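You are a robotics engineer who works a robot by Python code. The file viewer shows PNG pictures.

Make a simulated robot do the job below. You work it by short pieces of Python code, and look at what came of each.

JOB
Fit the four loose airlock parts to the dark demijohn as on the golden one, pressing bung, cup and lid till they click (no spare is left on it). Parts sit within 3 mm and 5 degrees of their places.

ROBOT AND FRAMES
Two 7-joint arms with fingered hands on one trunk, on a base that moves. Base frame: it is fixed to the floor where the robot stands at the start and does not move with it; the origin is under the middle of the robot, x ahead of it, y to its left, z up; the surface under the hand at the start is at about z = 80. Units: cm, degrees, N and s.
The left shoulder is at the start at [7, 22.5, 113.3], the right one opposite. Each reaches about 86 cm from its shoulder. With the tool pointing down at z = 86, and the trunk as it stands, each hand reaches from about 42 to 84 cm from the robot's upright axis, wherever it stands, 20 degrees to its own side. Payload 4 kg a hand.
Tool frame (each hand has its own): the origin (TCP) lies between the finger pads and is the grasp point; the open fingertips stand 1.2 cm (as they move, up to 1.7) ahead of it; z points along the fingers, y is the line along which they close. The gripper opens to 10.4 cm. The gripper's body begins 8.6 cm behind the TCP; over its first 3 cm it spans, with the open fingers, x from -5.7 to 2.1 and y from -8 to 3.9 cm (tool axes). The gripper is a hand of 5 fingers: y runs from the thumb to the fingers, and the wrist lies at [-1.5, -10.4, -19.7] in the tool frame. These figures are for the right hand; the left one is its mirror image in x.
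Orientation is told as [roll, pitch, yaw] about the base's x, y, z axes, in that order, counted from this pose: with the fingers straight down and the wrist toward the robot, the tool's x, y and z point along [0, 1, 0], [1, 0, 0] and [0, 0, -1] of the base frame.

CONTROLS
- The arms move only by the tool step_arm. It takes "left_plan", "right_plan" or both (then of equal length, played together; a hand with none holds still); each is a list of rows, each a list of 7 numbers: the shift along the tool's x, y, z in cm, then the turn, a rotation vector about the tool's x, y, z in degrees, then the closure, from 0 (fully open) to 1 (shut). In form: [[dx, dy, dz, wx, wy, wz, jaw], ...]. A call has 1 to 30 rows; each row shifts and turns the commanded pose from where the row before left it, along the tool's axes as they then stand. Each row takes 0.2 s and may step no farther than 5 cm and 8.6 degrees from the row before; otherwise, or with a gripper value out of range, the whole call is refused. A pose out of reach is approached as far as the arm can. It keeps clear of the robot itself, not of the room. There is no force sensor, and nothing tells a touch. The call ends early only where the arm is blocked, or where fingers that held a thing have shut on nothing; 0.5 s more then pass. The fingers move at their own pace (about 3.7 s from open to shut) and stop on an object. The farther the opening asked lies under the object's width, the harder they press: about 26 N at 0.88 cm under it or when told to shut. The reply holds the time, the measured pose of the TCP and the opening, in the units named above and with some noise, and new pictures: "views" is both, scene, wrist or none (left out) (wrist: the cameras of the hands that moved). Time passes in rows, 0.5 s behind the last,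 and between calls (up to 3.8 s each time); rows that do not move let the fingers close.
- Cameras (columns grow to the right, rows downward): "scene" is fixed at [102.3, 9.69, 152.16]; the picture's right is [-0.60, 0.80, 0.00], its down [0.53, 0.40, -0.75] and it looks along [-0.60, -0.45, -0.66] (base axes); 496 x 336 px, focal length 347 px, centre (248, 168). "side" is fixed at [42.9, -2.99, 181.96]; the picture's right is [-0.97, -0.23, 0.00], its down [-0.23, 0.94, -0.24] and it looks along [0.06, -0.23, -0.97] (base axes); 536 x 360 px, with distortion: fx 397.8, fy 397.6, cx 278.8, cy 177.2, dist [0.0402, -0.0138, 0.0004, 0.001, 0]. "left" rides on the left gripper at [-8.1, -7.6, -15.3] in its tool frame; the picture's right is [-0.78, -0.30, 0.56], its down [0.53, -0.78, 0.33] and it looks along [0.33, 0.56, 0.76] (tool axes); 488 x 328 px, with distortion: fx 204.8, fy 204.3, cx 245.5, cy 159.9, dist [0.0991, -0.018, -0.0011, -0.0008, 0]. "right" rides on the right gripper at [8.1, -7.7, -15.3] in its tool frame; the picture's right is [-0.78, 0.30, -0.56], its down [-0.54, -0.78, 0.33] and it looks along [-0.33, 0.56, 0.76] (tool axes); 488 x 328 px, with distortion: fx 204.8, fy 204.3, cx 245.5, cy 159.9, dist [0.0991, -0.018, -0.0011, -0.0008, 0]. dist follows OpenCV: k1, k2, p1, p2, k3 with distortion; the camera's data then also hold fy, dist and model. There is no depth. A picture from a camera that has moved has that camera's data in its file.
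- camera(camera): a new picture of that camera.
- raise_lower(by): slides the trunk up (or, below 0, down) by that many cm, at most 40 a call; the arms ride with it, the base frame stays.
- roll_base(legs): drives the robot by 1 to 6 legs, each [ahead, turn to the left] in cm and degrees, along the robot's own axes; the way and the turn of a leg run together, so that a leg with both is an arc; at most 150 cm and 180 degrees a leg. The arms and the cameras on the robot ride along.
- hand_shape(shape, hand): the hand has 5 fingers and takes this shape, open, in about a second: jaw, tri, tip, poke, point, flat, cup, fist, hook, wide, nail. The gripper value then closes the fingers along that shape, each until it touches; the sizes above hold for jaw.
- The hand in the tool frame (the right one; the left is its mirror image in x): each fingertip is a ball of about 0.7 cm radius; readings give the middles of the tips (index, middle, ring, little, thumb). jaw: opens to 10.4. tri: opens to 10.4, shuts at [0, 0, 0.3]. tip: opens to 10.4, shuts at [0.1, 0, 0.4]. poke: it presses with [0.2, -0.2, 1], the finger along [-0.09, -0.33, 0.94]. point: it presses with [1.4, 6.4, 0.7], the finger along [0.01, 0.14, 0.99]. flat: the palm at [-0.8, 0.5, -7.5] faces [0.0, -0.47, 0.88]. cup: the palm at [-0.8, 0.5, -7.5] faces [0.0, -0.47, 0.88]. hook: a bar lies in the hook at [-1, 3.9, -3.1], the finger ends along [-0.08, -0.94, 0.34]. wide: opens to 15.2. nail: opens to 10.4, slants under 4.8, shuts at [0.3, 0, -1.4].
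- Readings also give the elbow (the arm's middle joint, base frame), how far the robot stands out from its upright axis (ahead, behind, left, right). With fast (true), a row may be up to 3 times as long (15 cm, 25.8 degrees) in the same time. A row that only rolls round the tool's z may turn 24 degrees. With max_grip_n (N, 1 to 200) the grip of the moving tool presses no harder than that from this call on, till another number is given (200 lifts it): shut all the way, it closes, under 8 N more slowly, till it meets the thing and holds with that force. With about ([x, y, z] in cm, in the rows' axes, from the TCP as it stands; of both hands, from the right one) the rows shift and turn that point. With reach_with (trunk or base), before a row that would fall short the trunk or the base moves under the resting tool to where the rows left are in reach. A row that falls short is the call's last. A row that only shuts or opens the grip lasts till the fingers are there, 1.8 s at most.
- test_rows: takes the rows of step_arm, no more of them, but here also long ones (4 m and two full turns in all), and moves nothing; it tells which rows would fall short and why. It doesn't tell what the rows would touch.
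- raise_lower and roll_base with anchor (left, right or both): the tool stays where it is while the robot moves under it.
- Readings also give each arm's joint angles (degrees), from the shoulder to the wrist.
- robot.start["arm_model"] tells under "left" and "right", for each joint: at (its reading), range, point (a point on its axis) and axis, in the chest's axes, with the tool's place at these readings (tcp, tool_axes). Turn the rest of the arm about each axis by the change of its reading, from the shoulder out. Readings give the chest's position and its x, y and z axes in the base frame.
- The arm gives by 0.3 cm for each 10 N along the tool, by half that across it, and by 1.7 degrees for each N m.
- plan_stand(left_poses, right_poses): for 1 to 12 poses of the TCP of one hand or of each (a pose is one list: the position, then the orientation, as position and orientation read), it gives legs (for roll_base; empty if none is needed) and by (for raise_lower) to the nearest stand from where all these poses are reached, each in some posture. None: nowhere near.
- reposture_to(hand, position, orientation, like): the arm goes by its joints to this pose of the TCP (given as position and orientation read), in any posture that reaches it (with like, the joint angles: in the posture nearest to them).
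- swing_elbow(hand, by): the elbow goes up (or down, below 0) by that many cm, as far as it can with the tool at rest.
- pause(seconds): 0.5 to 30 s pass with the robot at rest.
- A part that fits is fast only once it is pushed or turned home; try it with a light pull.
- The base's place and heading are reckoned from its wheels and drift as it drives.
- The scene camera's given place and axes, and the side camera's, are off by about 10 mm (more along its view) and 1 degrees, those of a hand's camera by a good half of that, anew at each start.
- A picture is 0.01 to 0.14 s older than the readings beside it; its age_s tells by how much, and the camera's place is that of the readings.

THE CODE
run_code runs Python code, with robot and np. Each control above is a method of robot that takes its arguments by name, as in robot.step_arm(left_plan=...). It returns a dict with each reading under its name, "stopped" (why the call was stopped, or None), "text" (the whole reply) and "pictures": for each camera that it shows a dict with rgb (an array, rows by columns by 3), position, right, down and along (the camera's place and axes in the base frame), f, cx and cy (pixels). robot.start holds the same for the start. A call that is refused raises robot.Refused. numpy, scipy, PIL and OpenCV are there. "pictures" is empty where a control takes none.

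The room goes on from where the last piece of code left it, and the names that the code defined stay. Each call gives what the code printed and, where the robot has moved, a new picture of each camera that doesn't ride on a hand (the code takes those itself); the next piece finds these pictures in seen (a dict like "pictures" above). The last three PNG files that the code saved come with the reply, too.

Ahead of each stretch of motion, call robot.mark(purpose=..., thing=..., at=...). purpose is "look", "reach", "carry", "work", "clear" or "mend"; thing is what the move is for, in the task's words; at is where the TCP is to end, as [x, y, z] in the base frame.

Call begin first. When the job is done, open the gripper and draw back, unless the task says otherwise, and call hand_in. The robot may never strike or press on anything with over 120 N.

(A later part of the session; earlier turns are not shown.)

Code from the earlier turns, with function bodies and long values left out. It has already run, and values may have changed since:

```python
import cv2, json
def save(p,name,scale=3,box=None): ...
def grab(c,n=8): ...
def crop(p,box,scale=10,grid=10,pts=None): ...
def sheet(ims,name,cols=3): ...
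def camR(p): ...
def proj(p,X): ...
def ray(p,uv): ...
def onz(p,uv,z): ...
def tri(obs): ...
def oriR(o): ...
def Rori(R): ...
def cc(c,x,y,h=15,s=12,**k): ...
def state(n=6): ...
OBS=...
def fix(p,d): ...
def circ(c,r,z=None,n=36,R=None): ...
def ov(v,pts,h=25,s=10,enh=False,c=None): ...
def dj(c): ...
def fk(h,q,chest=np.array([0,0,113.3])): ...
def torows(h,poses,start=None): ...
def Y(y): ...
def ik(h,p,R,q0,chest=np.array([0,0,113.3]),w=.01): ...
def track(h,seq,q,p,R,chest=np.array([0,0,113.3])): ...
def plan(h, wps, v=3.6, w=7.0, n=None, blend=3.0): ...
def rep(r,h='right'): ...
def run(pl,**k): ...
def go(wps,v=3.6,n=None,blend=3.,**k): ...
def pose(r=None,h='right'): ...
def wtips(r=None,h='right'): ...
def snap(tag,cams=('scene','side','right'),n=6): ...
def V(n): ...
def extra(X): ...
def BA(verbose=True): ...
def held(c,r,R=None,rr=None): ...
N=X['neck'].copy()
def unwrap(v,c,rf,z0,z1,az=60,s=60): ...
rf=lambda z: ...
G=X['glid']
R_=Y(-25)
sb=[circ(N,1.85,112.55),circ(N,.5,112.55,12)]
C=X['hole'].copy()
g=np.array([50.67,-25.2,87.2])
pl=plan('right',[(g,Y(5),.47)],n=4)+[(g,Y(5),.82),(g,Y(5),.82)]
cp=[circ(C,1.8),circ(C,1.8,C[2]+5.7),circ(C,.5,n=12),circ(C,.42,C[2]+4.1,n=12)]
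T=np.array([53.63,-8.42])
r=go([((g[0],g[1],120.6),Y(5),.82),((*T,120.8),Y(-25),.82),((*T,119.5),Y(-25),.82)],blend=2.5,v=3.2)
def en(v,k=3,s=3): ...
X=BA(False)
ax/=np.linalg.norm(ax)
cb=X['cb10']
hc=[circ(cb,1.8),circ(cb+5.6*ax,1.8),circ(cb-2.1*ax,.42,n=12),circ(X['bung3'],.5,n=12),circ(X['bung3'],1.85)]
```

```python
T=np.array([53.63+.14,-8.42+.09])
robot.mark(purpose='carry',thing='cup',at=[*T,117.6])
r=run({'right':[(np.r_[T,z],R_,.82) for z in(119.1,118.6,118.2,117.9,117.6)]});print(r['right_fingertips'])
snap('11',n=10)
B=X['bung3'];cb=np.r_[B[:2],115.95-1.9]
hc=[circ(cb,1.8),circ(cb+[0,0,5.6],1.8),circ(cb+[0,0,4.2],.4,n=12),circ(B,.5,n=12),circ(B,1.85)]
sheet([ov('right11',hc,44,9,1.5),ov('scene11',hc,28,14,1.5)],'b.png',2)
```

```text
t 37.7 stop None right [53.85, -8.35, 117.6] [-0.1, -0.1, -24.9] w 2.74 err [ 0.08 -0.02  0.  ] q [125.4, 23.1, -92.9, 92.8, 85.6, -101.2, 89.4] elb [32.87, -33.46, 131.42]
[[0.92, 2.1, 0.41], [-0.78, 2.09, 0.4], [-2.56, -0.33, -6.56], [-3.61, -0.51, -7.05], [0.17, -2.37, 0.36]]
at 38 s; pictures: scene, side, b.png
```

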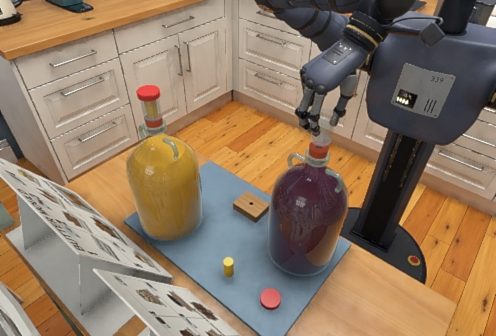

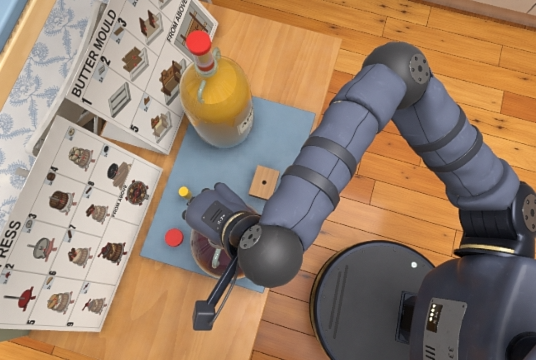

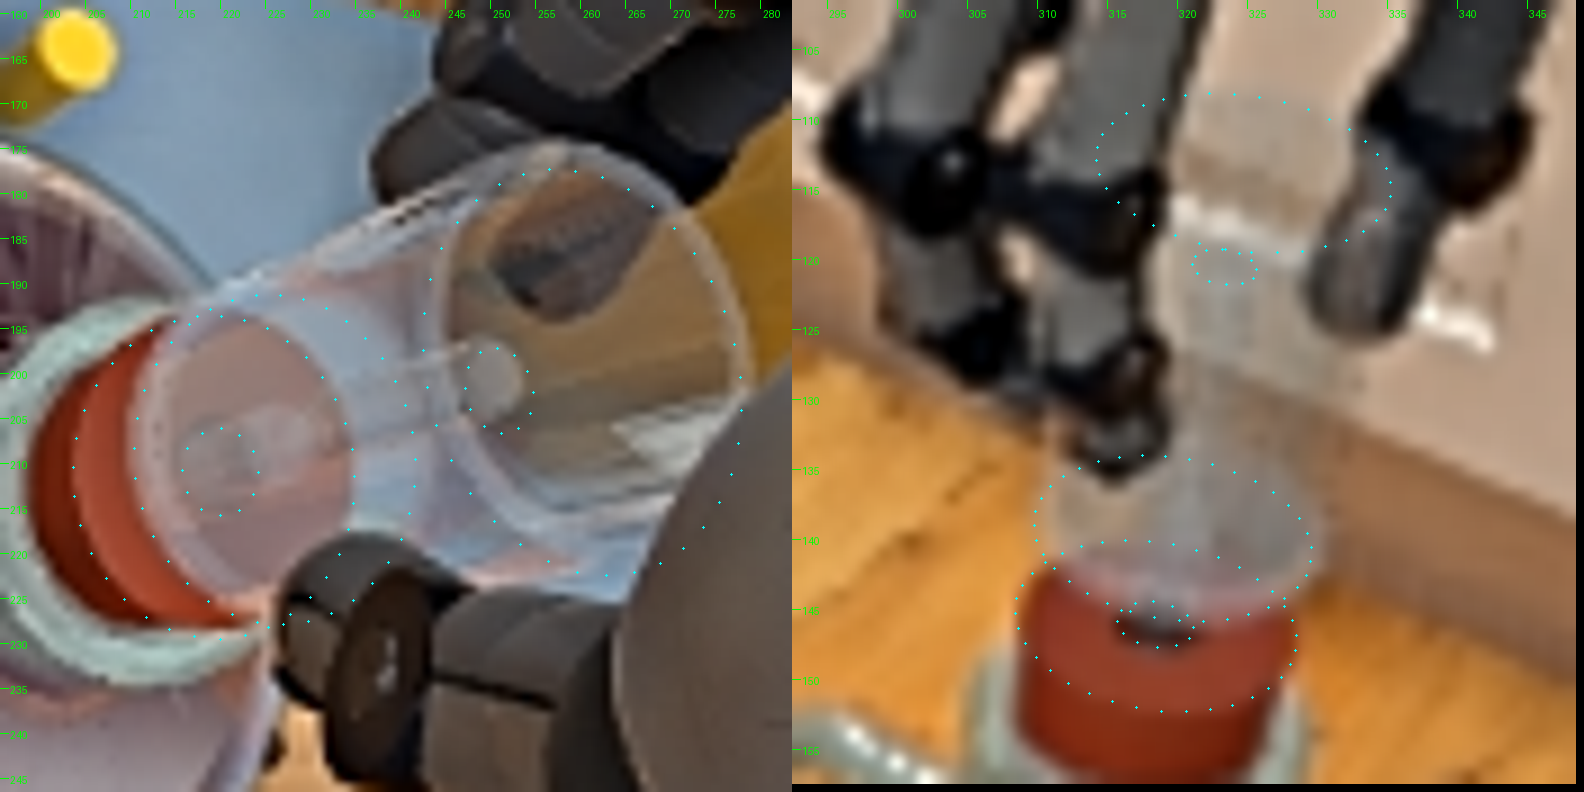

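```python
T=np.array([53.77,-8.36])
robot.mark(purpose='work',thing='cup',at=[*T,115.2])
r=run({'right':[(np.r_[T,z],R_,.85) for z in(117.1,116.6,116.2,115.8,115.5,115.2)]},max_grip_n=26);print(r['right_fingertips'])
snap('12',n=10)
cb=B.copy()
hc=[circ(cb,1.8),circ(cb+[0,0,5.65],1.8),circ(cb+[0,0,4.25],.4,n=12)]
sheet([ov('right12',hc,44,9,1.5),ov('scene12',hc,28,14,1.5)],'b.png',2)
sheet([unwrap('scene12',G,rf,109.5,114.5,s=120),unwrap('scene12',N,rf,109.5,114.5,s=120),unwrap('right0',G,rf,109.5,114.5,s=120),unwrap('right12',N,rf,109.5,114.5,s=120)],'a.png',4)
```

```text
t 39.3 stop None right [53.7, -8.3, 116.05] [0.5, -0.6, -24.9] w 2.74 err [-0.07  0.06  0.85] q [123.8, 23.9, -93.3, 95.3, 84.0, -100.2, 91.6] elb [32.9, -34.32, 130.19]
[[0.92, 2.1, 0.41], [-0.85, 2.06, 0.42], [-2.56, -0.33, -6.56], [-3.61, -0.51, -7.05], [0.06, -2.3, 0.32]]
at 39 s; pictures: scene, side, b.png, a.png
```

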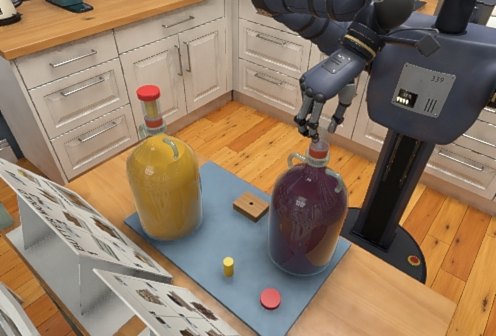

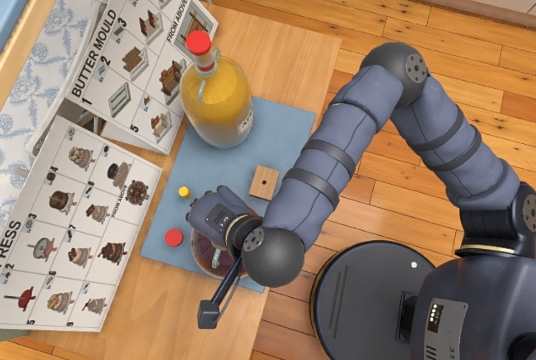

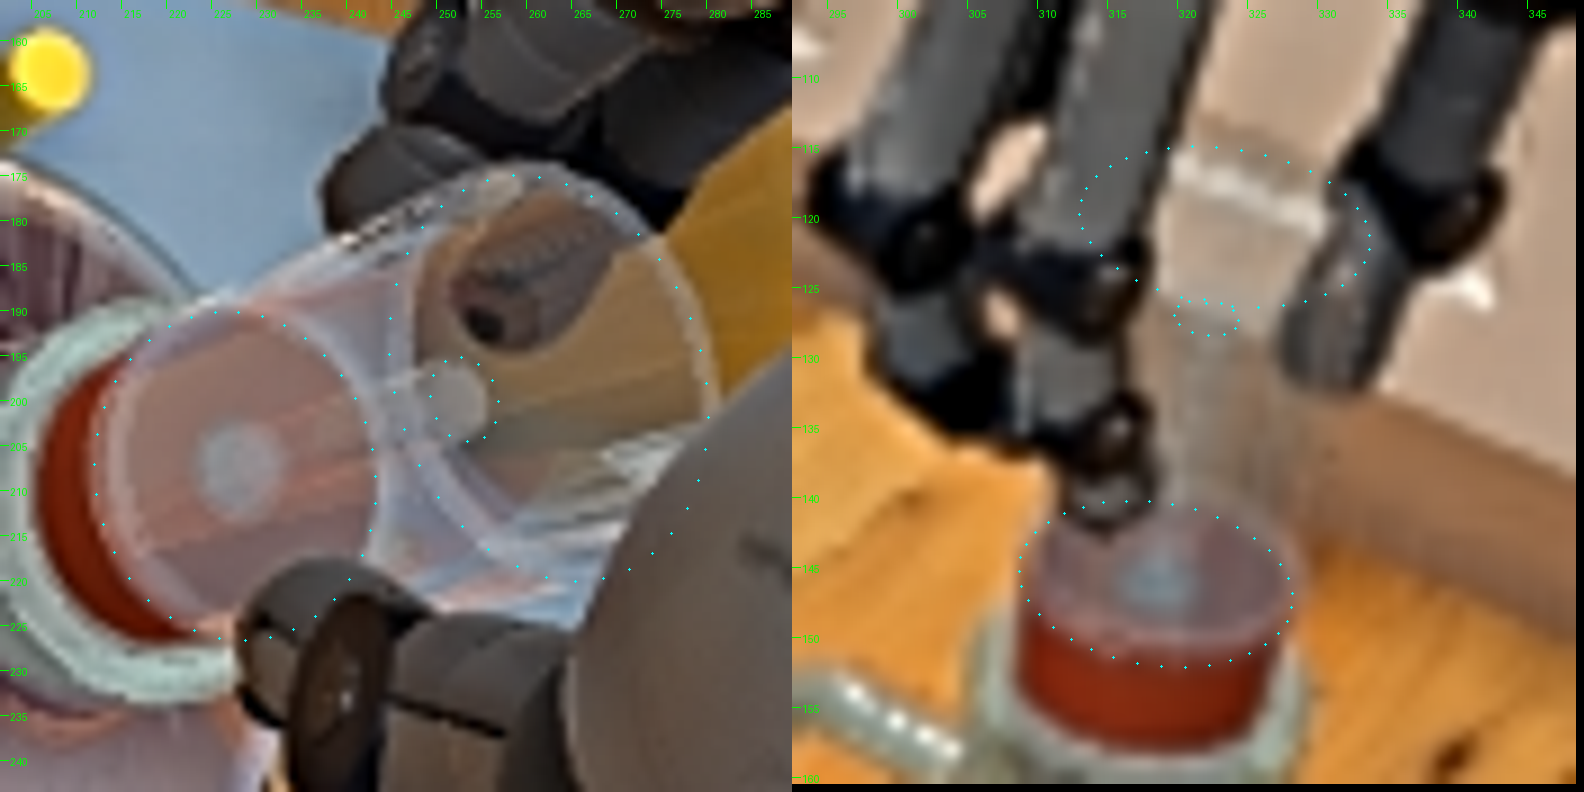

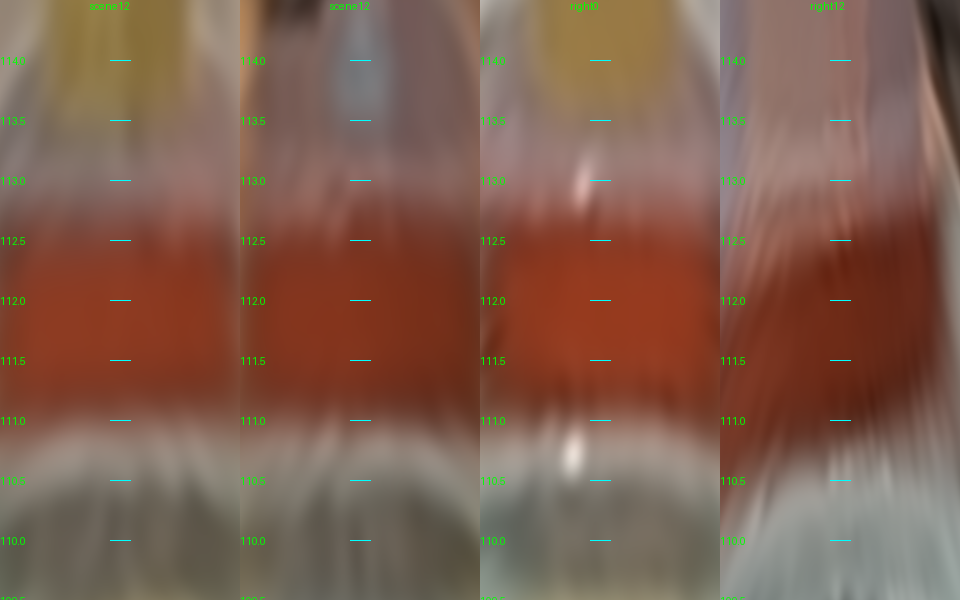

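```python
robot.mark(purpose='work',thing='cup',at=[*T,114.7])
r=run({'right':[(np.r_[T,z],R_,.85) for z in(114.95,114.7)]});print(r['right_fingertips'])
snap('13',n=10)
sheet([cc(V('right12'),243,203,44,9),cc(V('right13'),243,203,44,9),cc(V('scene12'),320,143,22,18),cc(V('scene13'),320,143,22,18)],'b.png',2)
sheet([unwrap('scene12',G,rf,109.5,114.5,s=120),unwrap('scene12',N,rf,109.5,114.5,s=120),unwrap('scene13',N,rf,109.5,114.5,s=120),unwrap('right12',N,rf,109.5,114.5,s=120),unwrap('right13',N,rf,109.5,114.5,s=120)],'a.png',5)
```

```text
t 39.9 stop None right [53.69, -8.3, 116.0] [0.5, -0.9, -25.0] w 2.75 err [-0.08  0.06  1.3 ] q [123.7, 24.1, -93.2, 95.6, 83.7, -100.0, 91.8] elb [32.77, -33.86, 130.28]
[[0.92, 2.1, 0.41], [-1.03, 2.18, 0.3], [-2.56, -0.33, -6.56], [-3.61, -0.51, -7.05], [0.06, -2.3, 0.32]]
at 40 s; pictures: scene, side, b.png, a.png
```

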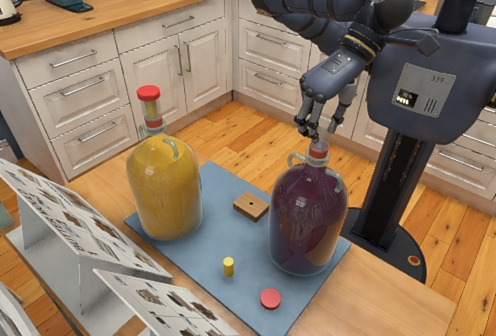

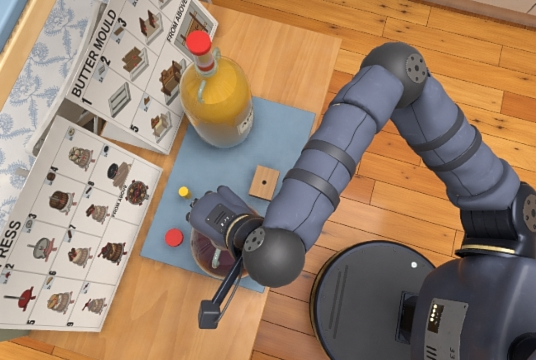

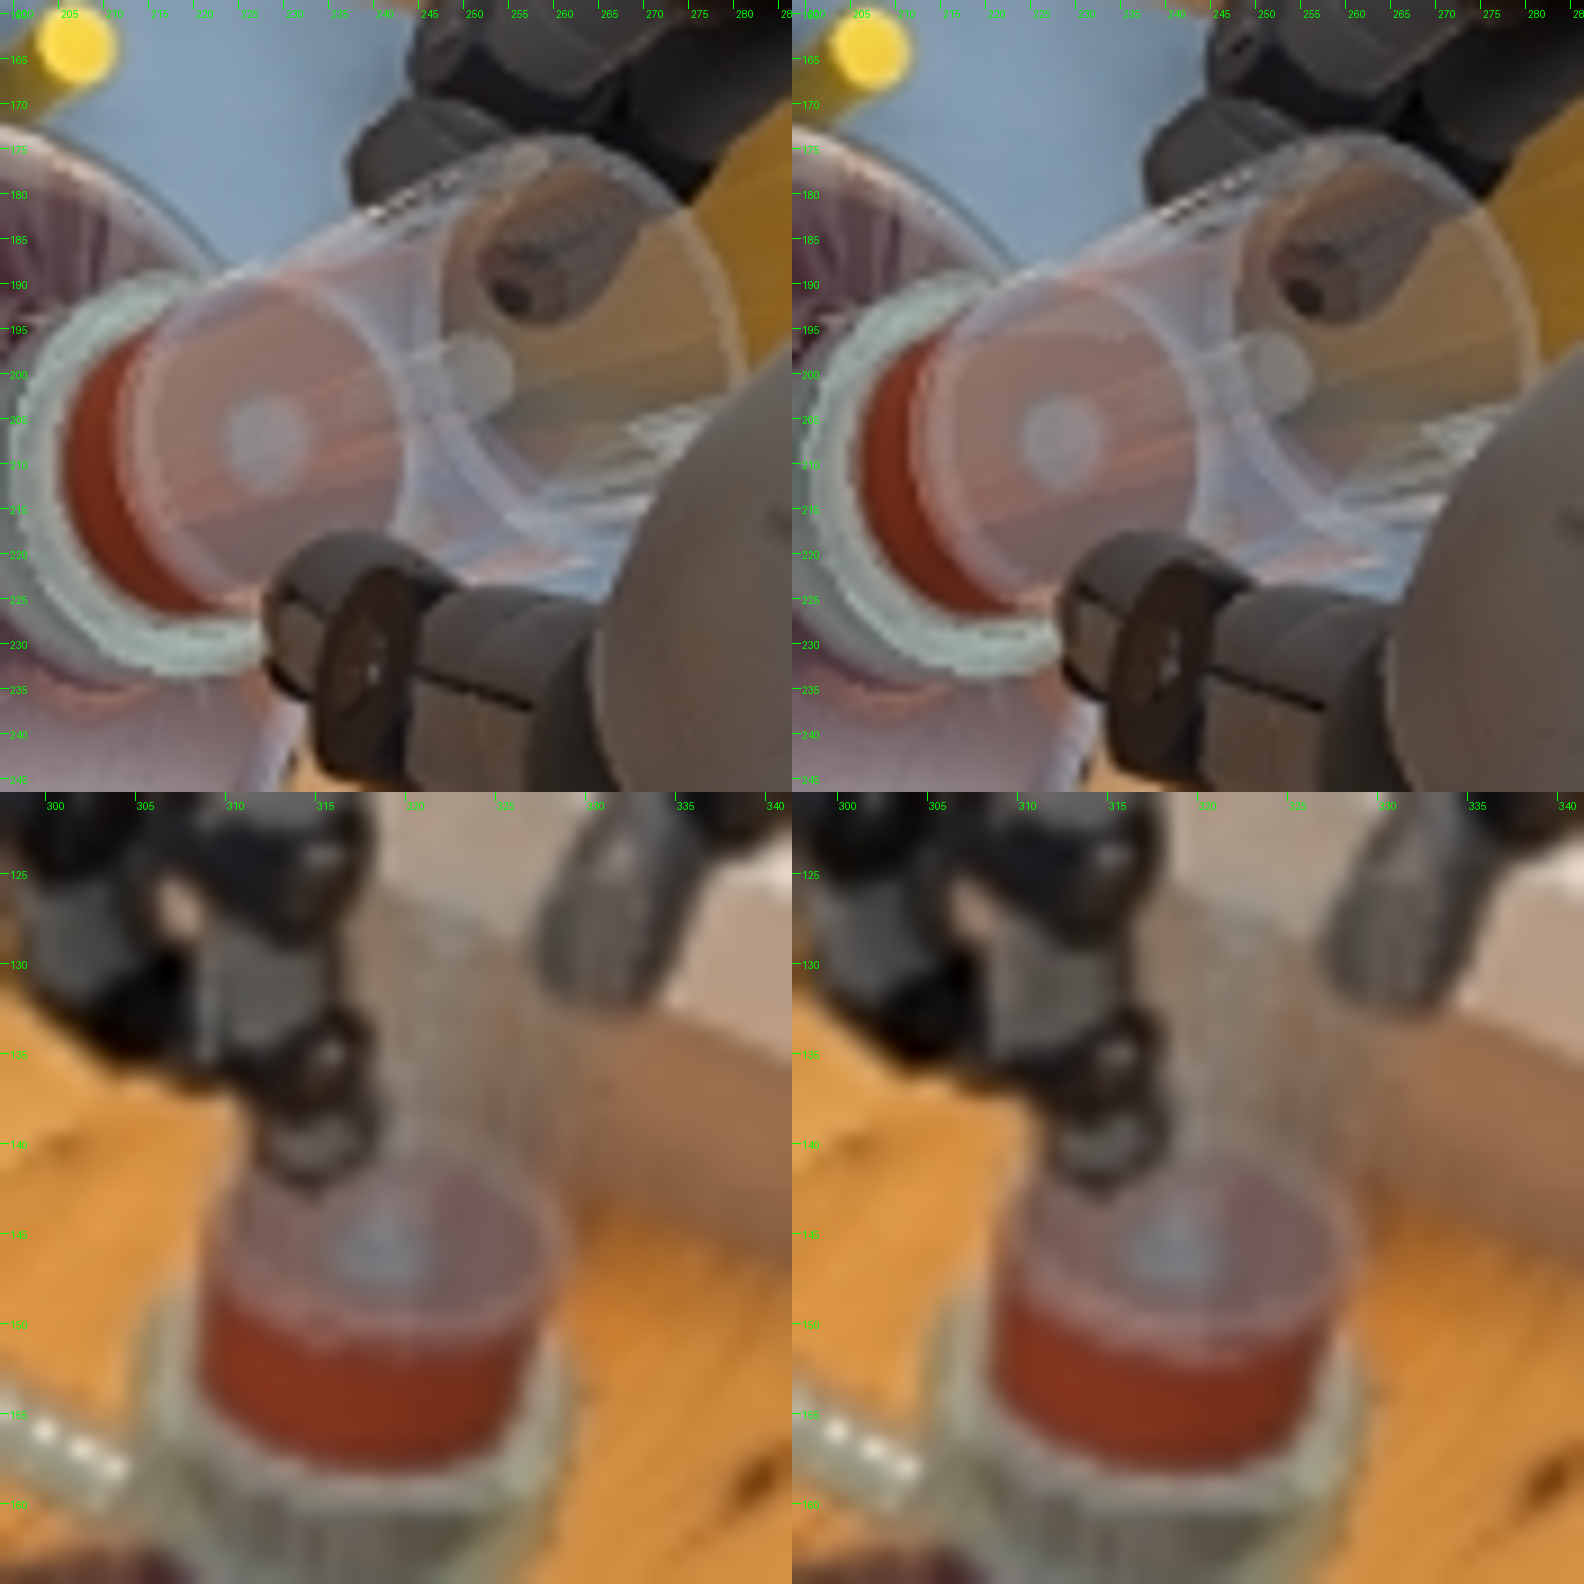

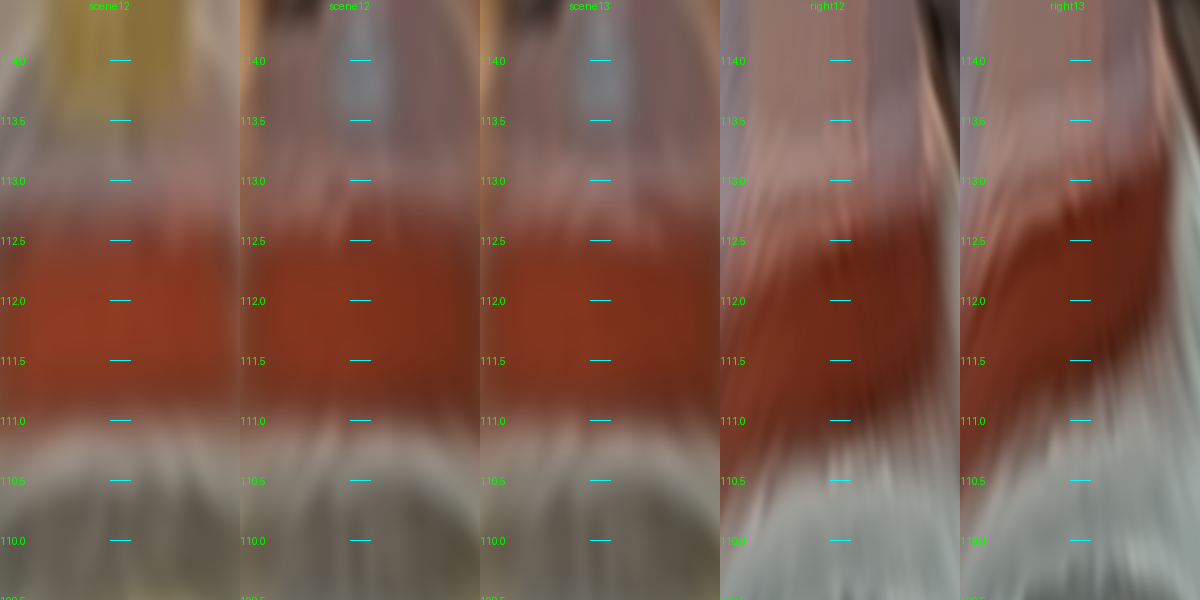

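```python
robot.mark(purpose='work',thing='cup',at=[*T,116.7])
r=run({'right':[(np.r_[T,z],R_,.85) for z in(115.4,116.05)]})
r=run({'right':[(np.r_[T,z],R_,.85) for z in(116.05,116.2,116.45,116.7)]},max_grip_n=4);print(r['right_fingertips'])
snap('14',n=10)
sheet([cc(V('right13'),243,203,44,9),cc(V('right14'),243,203,44,9),cc(V('scene13'),320,143,22,18),cc(V('scene14'),320,143,22,18)],'b.png',2)
```

```text
t 40.8 stop None right [53.76, -8.35, 116.21] [0.0, -0.3, -24.7] w 2.69 err [-0.01  0.01  0.16] q [124.8, 23.8, -93.9, 94.8, 85.1, -100.0, 91.0] elb [32.51, -34.11, 130.82]
t 42.0 stop None right [53.62, -8.45, 116.85] [0.0, -0.3, -24.8] w 3.05 err [-0.15 -0.09  0.15] q [125.2, 23.5, -93.5, 93.9, 85.4, -100.5, 90.4] elb [32.48, -33.96, 131.08]
[[0.92, 2.1, 0.41], [-0.89, 2.09, 0.36], [-2.53, -0.42, -6.52], [-3.61, -0.51, -7.05], [0.04, -2.57, 0.32]]
at 42 s; pictures: scene, side, b.png
```

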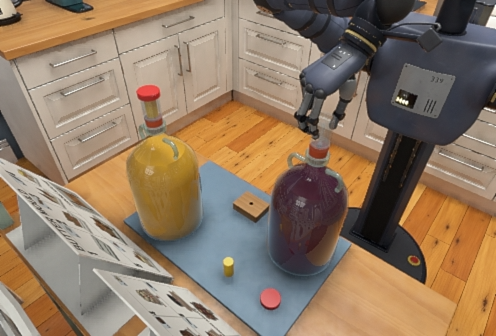

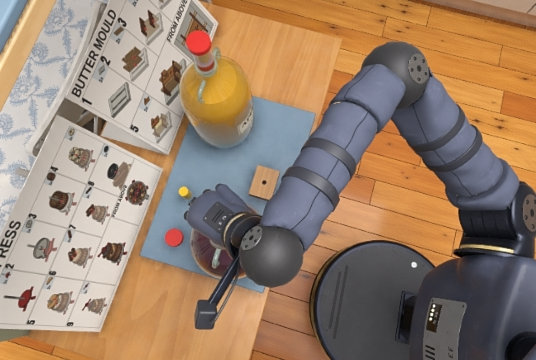

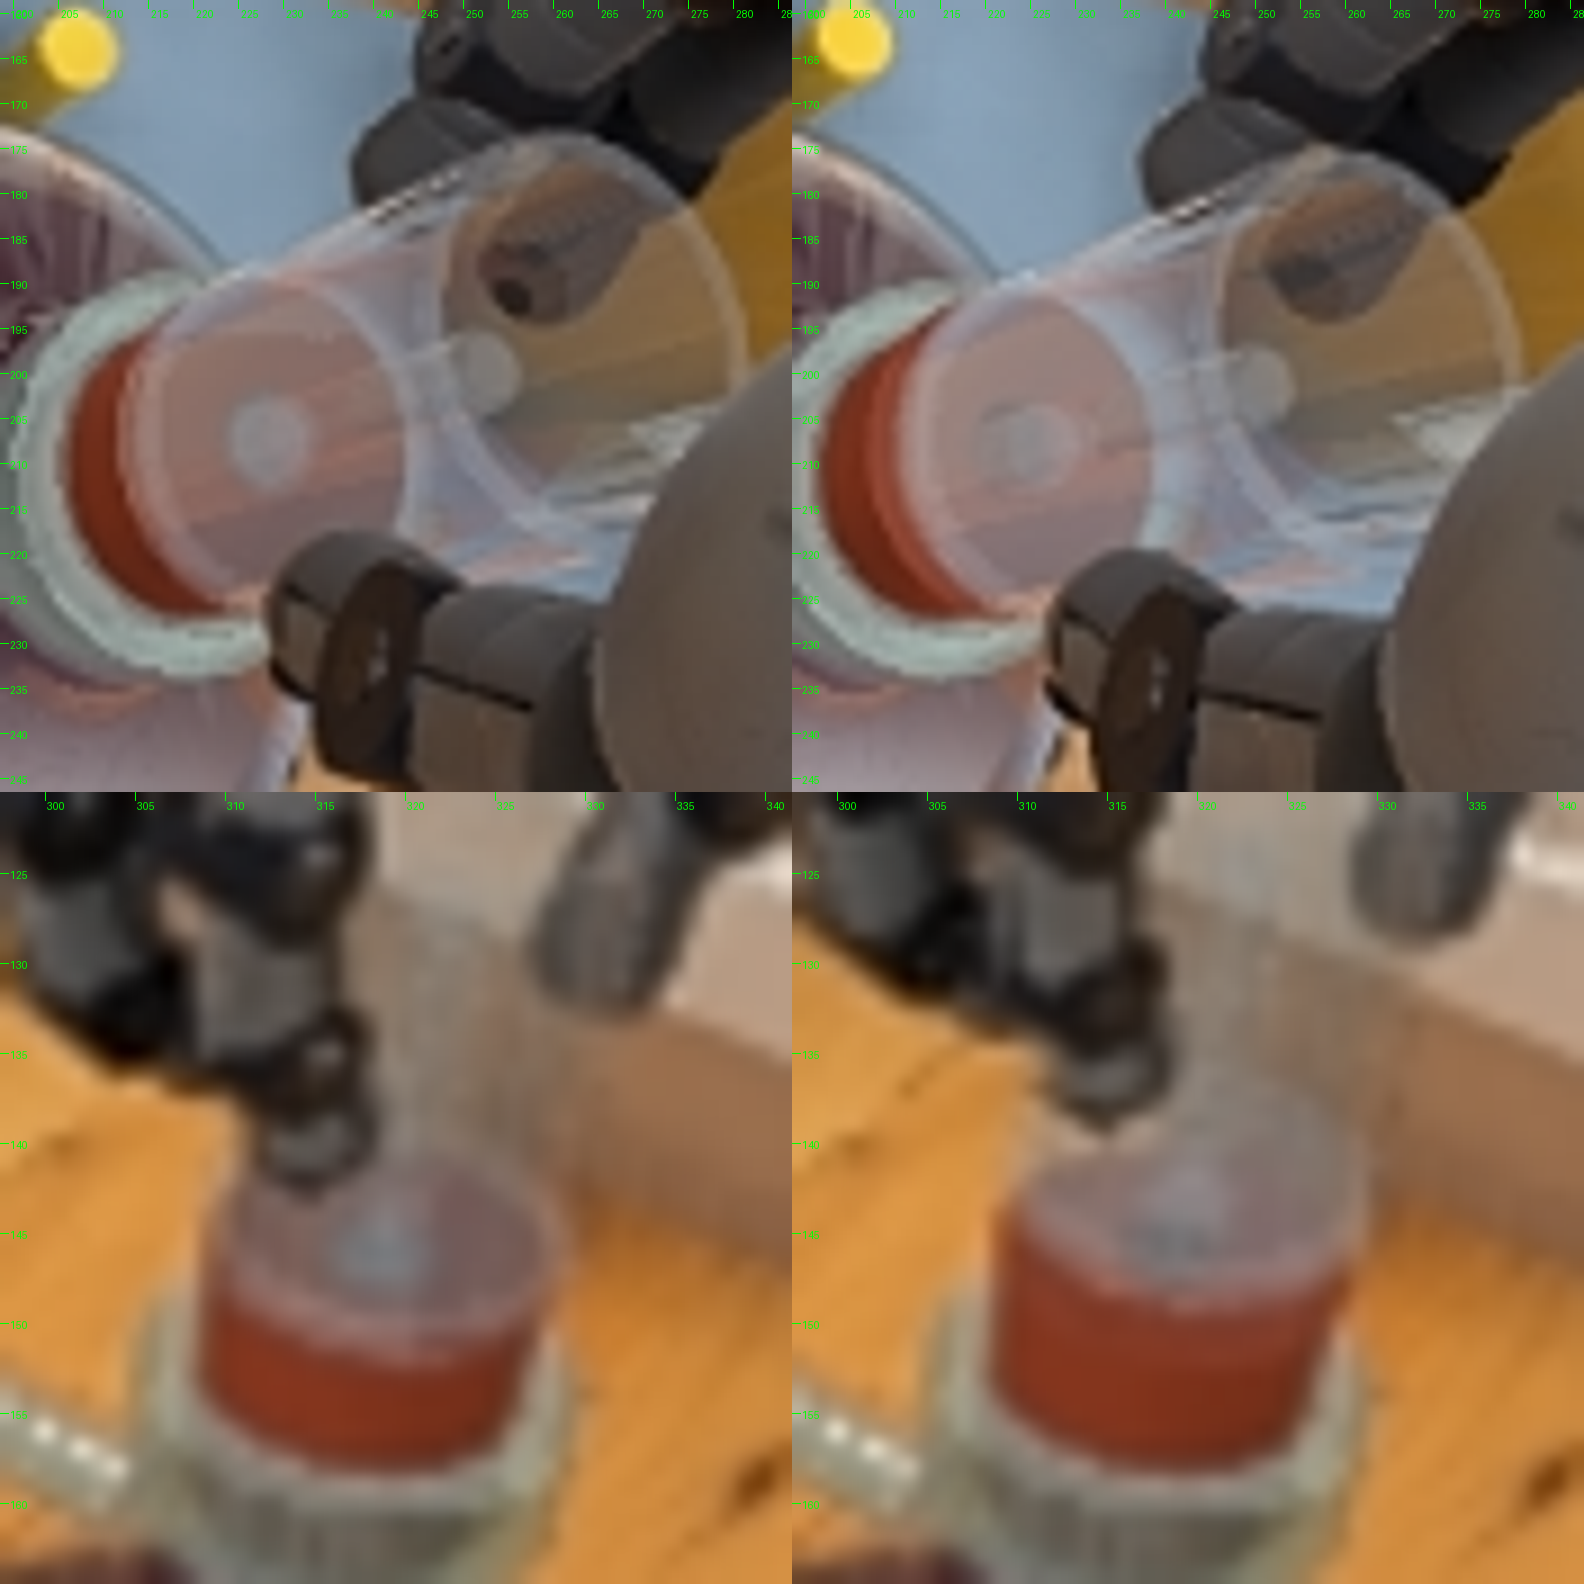

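```python
robot.mark(purpose='mend',thing='cup',at=[*T,119.2])
r=run({'right':[(np.r_[T,z],R_,.85) for z in(116.7,117.0,117.7,118.5,119.2)]},max_grip_n=26);print(r['right_fingertips'])
snap('15',n=10)
sheet([cc(V('right10'),238,203,44,9),cc(V('right15'),238,203,44,9),cc(V('scene10'),320,136,22,18),cc(V('scene15'),320,136,22,18)],'b.png',2)
```

```text
t 43.4 stop None right [53.81, -8.52, 119.24] [0.0, -0.2, -24.7] w 2.72 err [ 0.04 -0.16  0.04] q [126.7, 22.6, -92.2, 90.4, 86.4, -102.2, 87.4] elb [32.12, -33.46, 131.75]
[[0.92, 2.1, 0.41], [-0.87, 1.99, 0.41], [-2.52, -0.39, -6.56], [-3.61, -0.51, -7.05], [-0.02, -2.42, 0.33]]
at 43 s; pictures: scene, side, b.png
```

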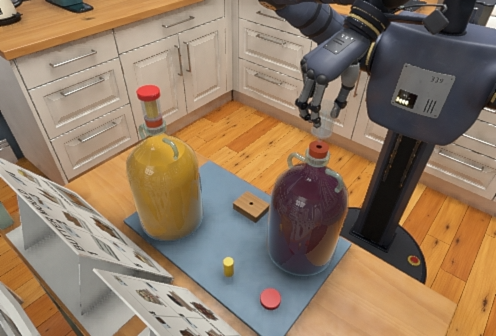

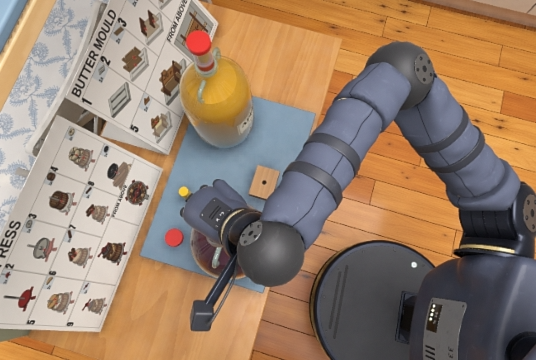

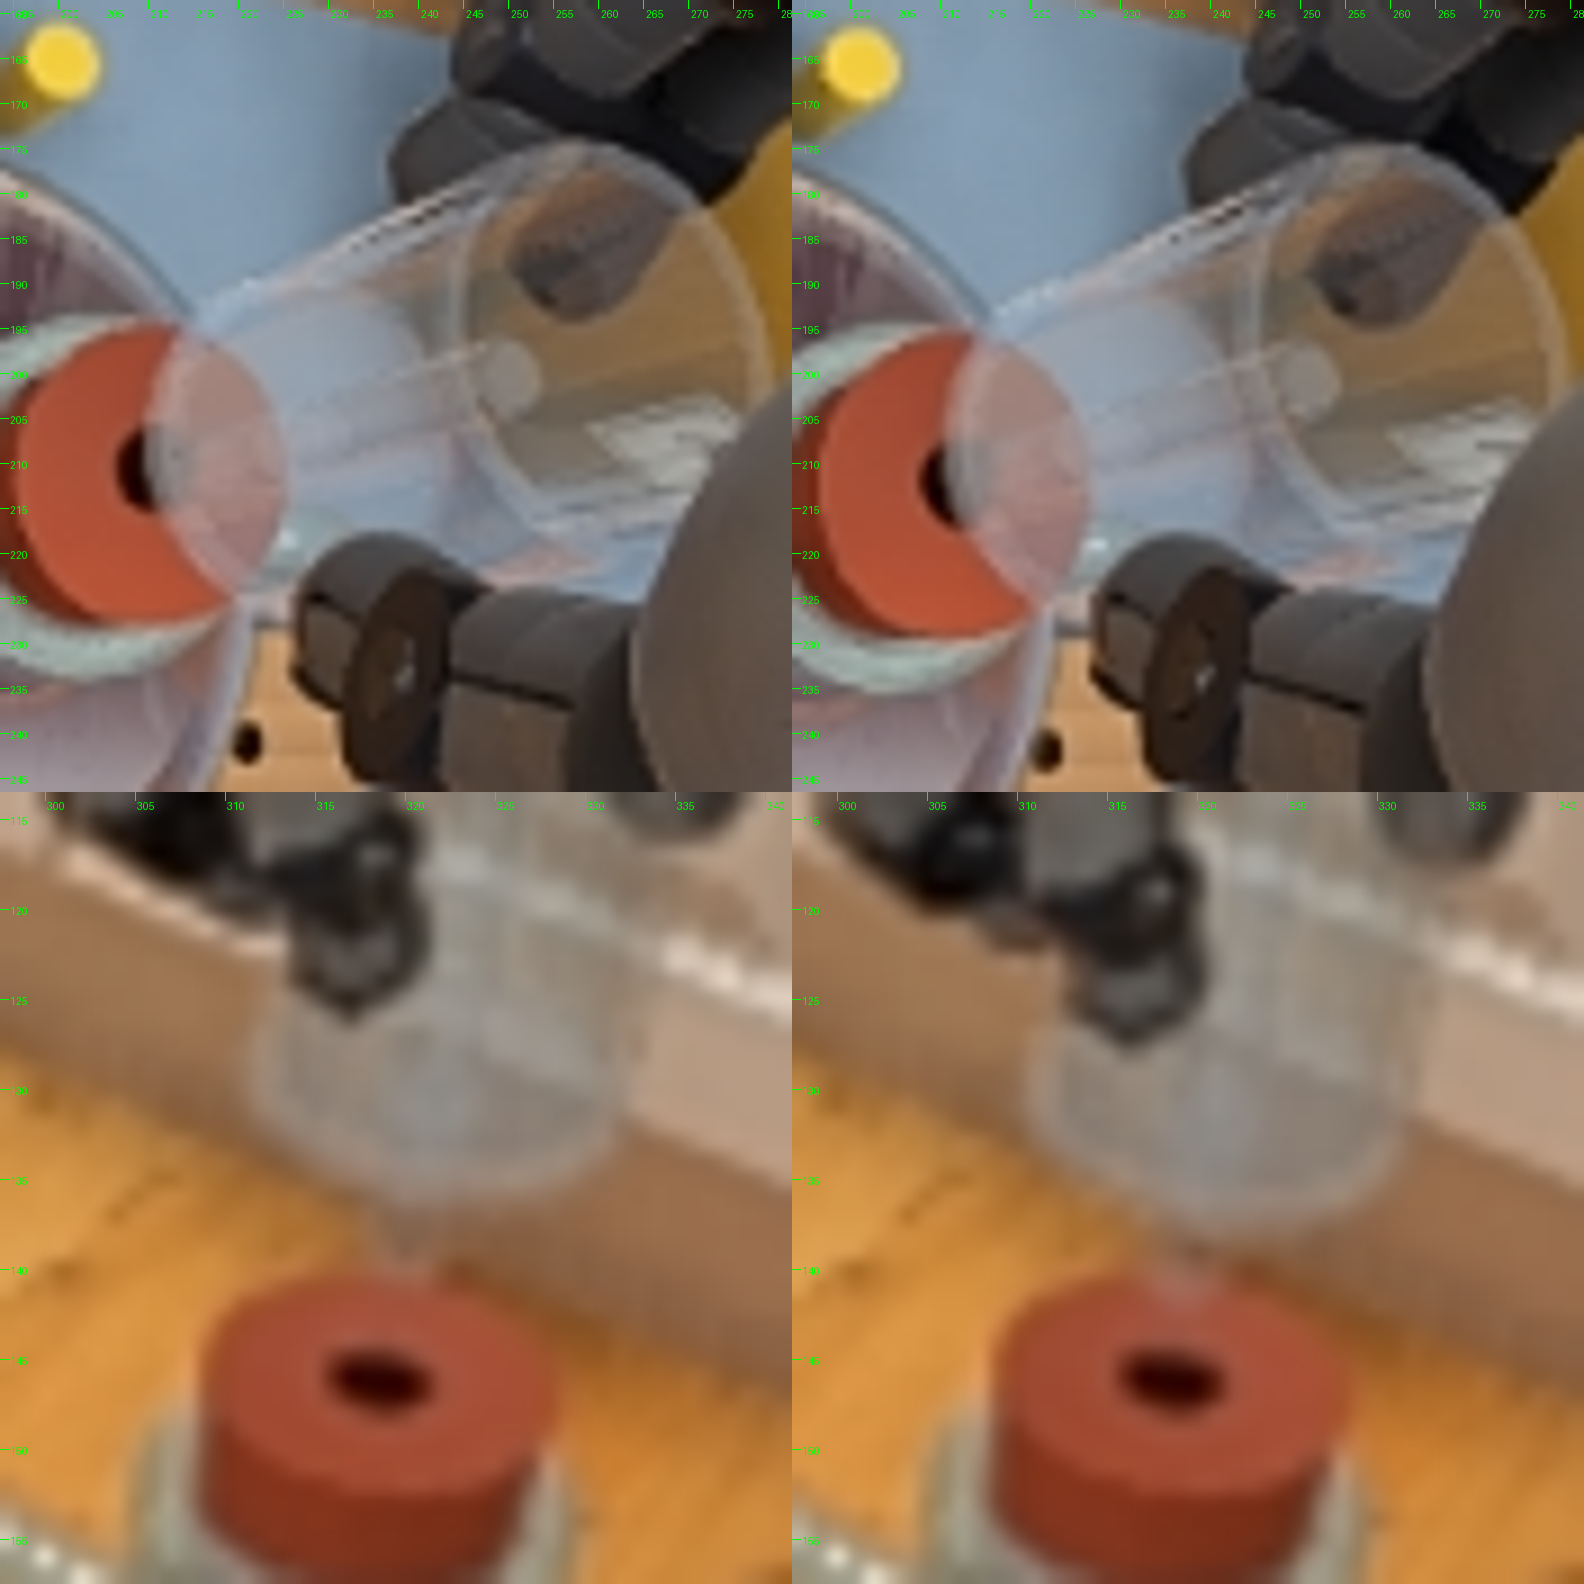

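```python
T=np.array([53.74,-8.32])
robot.mark(purpose='work',thing='cup',at=[*T,114.8])
r=run({'right':[(np.r_[T,z],R_,.85) for z in(118.8,118.4,118.0,117.5)]})
if r['right_position'][2]-117.5<.3:
    r=run({'right':[(np.r_[T,z],R_,.85) for z in(117.0,116.5,116.0,115.6,115.2,114.8)]})
snap('16',n=10)
sheet([cc(V('right13'),243,203,44,9),cc(V('right16'),243,203,44,9),cc(V('scene13'),320,143,22,18),cc(V('scene16'),320,143,22,18)],'b.png',2)
```

```text
t 44.8 stop None right [53.74, -8.29, 117.47] [-0.1, -0.2, -24.7] w 2.7 err [ 0.    0.03 -0.03] q [125.3, 23.2, -92.6, 92.9, 85.5, -101.5, 89.5] elb [32.51, -33.5, 131.14]
t 46.3 stop None right [53.72, -8.28, 115.95] [0.6, -0.9, -25.0] w 2.8 err [-0.02  0.04  1.15] q [124.4, 24.0, -93.9, 95.7, 84.2, -99.6, 92.0] elb [32.58, -34.17, 130.66]
at 46 s; pictures: scene, side, b.png
```

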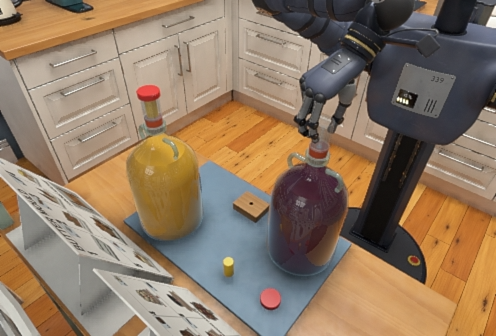

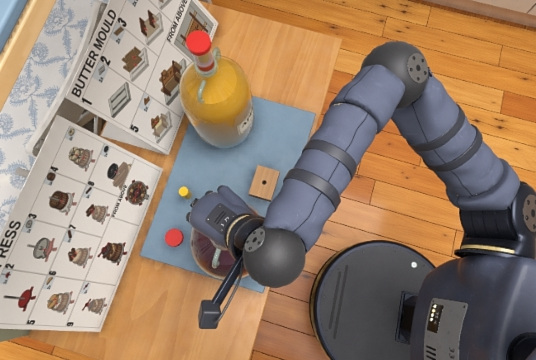

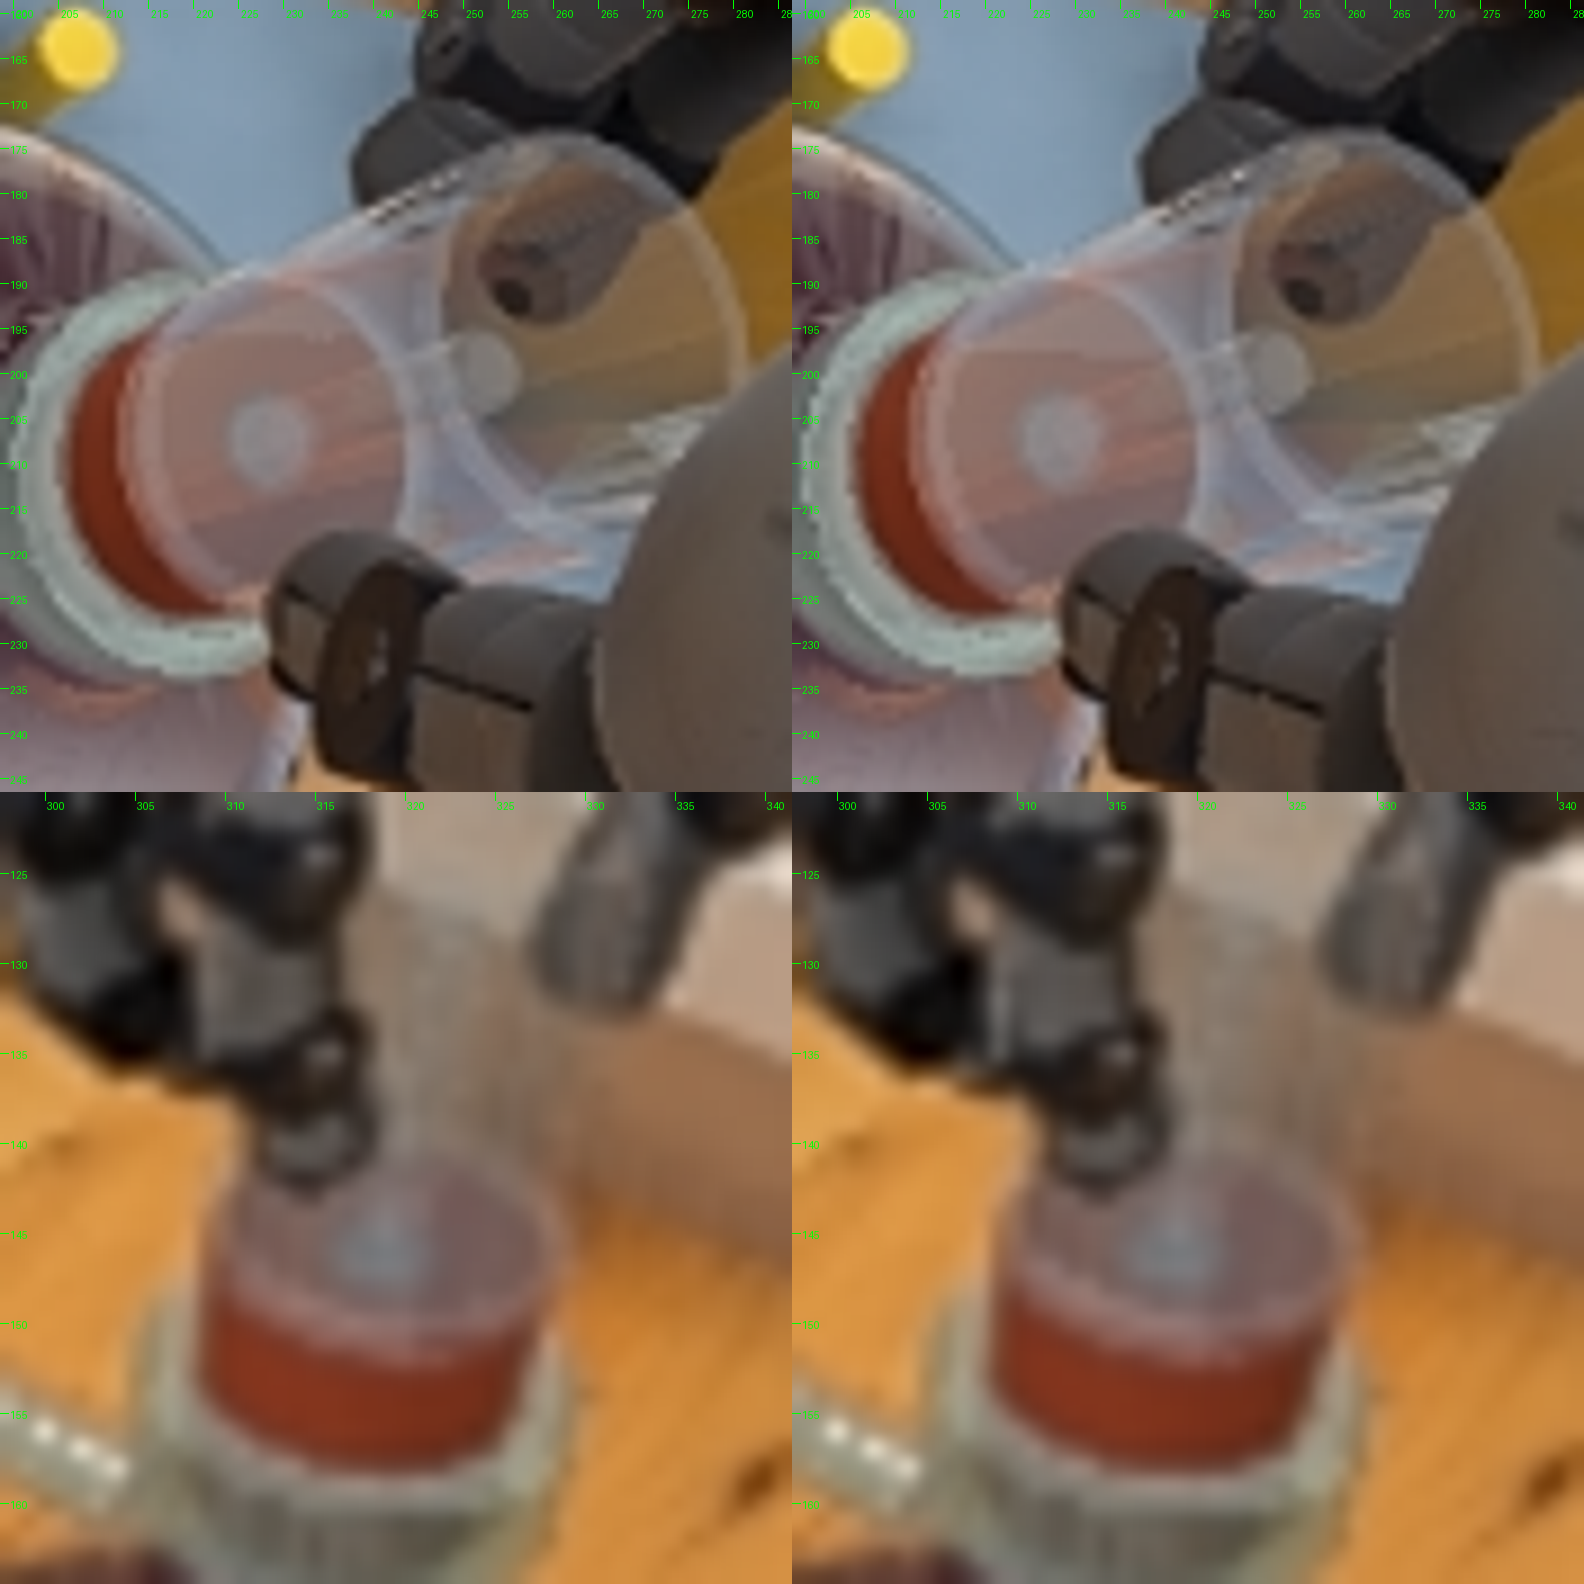

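```python
robot.mark(purpose='work',thing='cup',at=[*T,116.7])
r=run({'right':[(np.r_[T,z],R_,.85) for z in(115.4,116.0)]})
r=run({'right':[(np.r_[T,z],R_,.85) for z in(116.0,116.05,116.15,116.3,116.5,116.7)]},max_grip_n=2.5);print(r['right_fingertips'])
snap('17',n=10)
sheet([cc(V('right14'),243,203,44,9),cc(V('right17'),243,203,44,9),cc(V('scene16'),320,143,22,18),cc(V('scene17'),320,143,22,18)],'b.png',2)
```

```text
t 47.0 stop None right [53.74, -8.33, 116.08] [0.1, -0.3, -24.8] w 2.63 err [ 0.   -0.01  0.08] q [124.5, 23.7, -93.7, 94.9, 84.8, -100.2, 91.2] elb [32.58, -33.65, 130.74]
t 48.7 stop None right [53.84, -8.27, 116.3] [-0.1, 0.0, -24.8] w 2.87 err [ 0.1   0.05 -0.4 ] q [124.7, 23.5, -93.4, 94.3, 85.2, -100.6, 90.7] elb [32.45, -33.81, 130.76]
[[0.9, 2.21, 0.45], [-0.91, 2.18, 0.49], [-2.47, -0.61, -6.22], [-3.68, -0.73, -6.69], [0.01, -2.45, 0.29]]
at 49 s; pictures: scene, side, b.png
```

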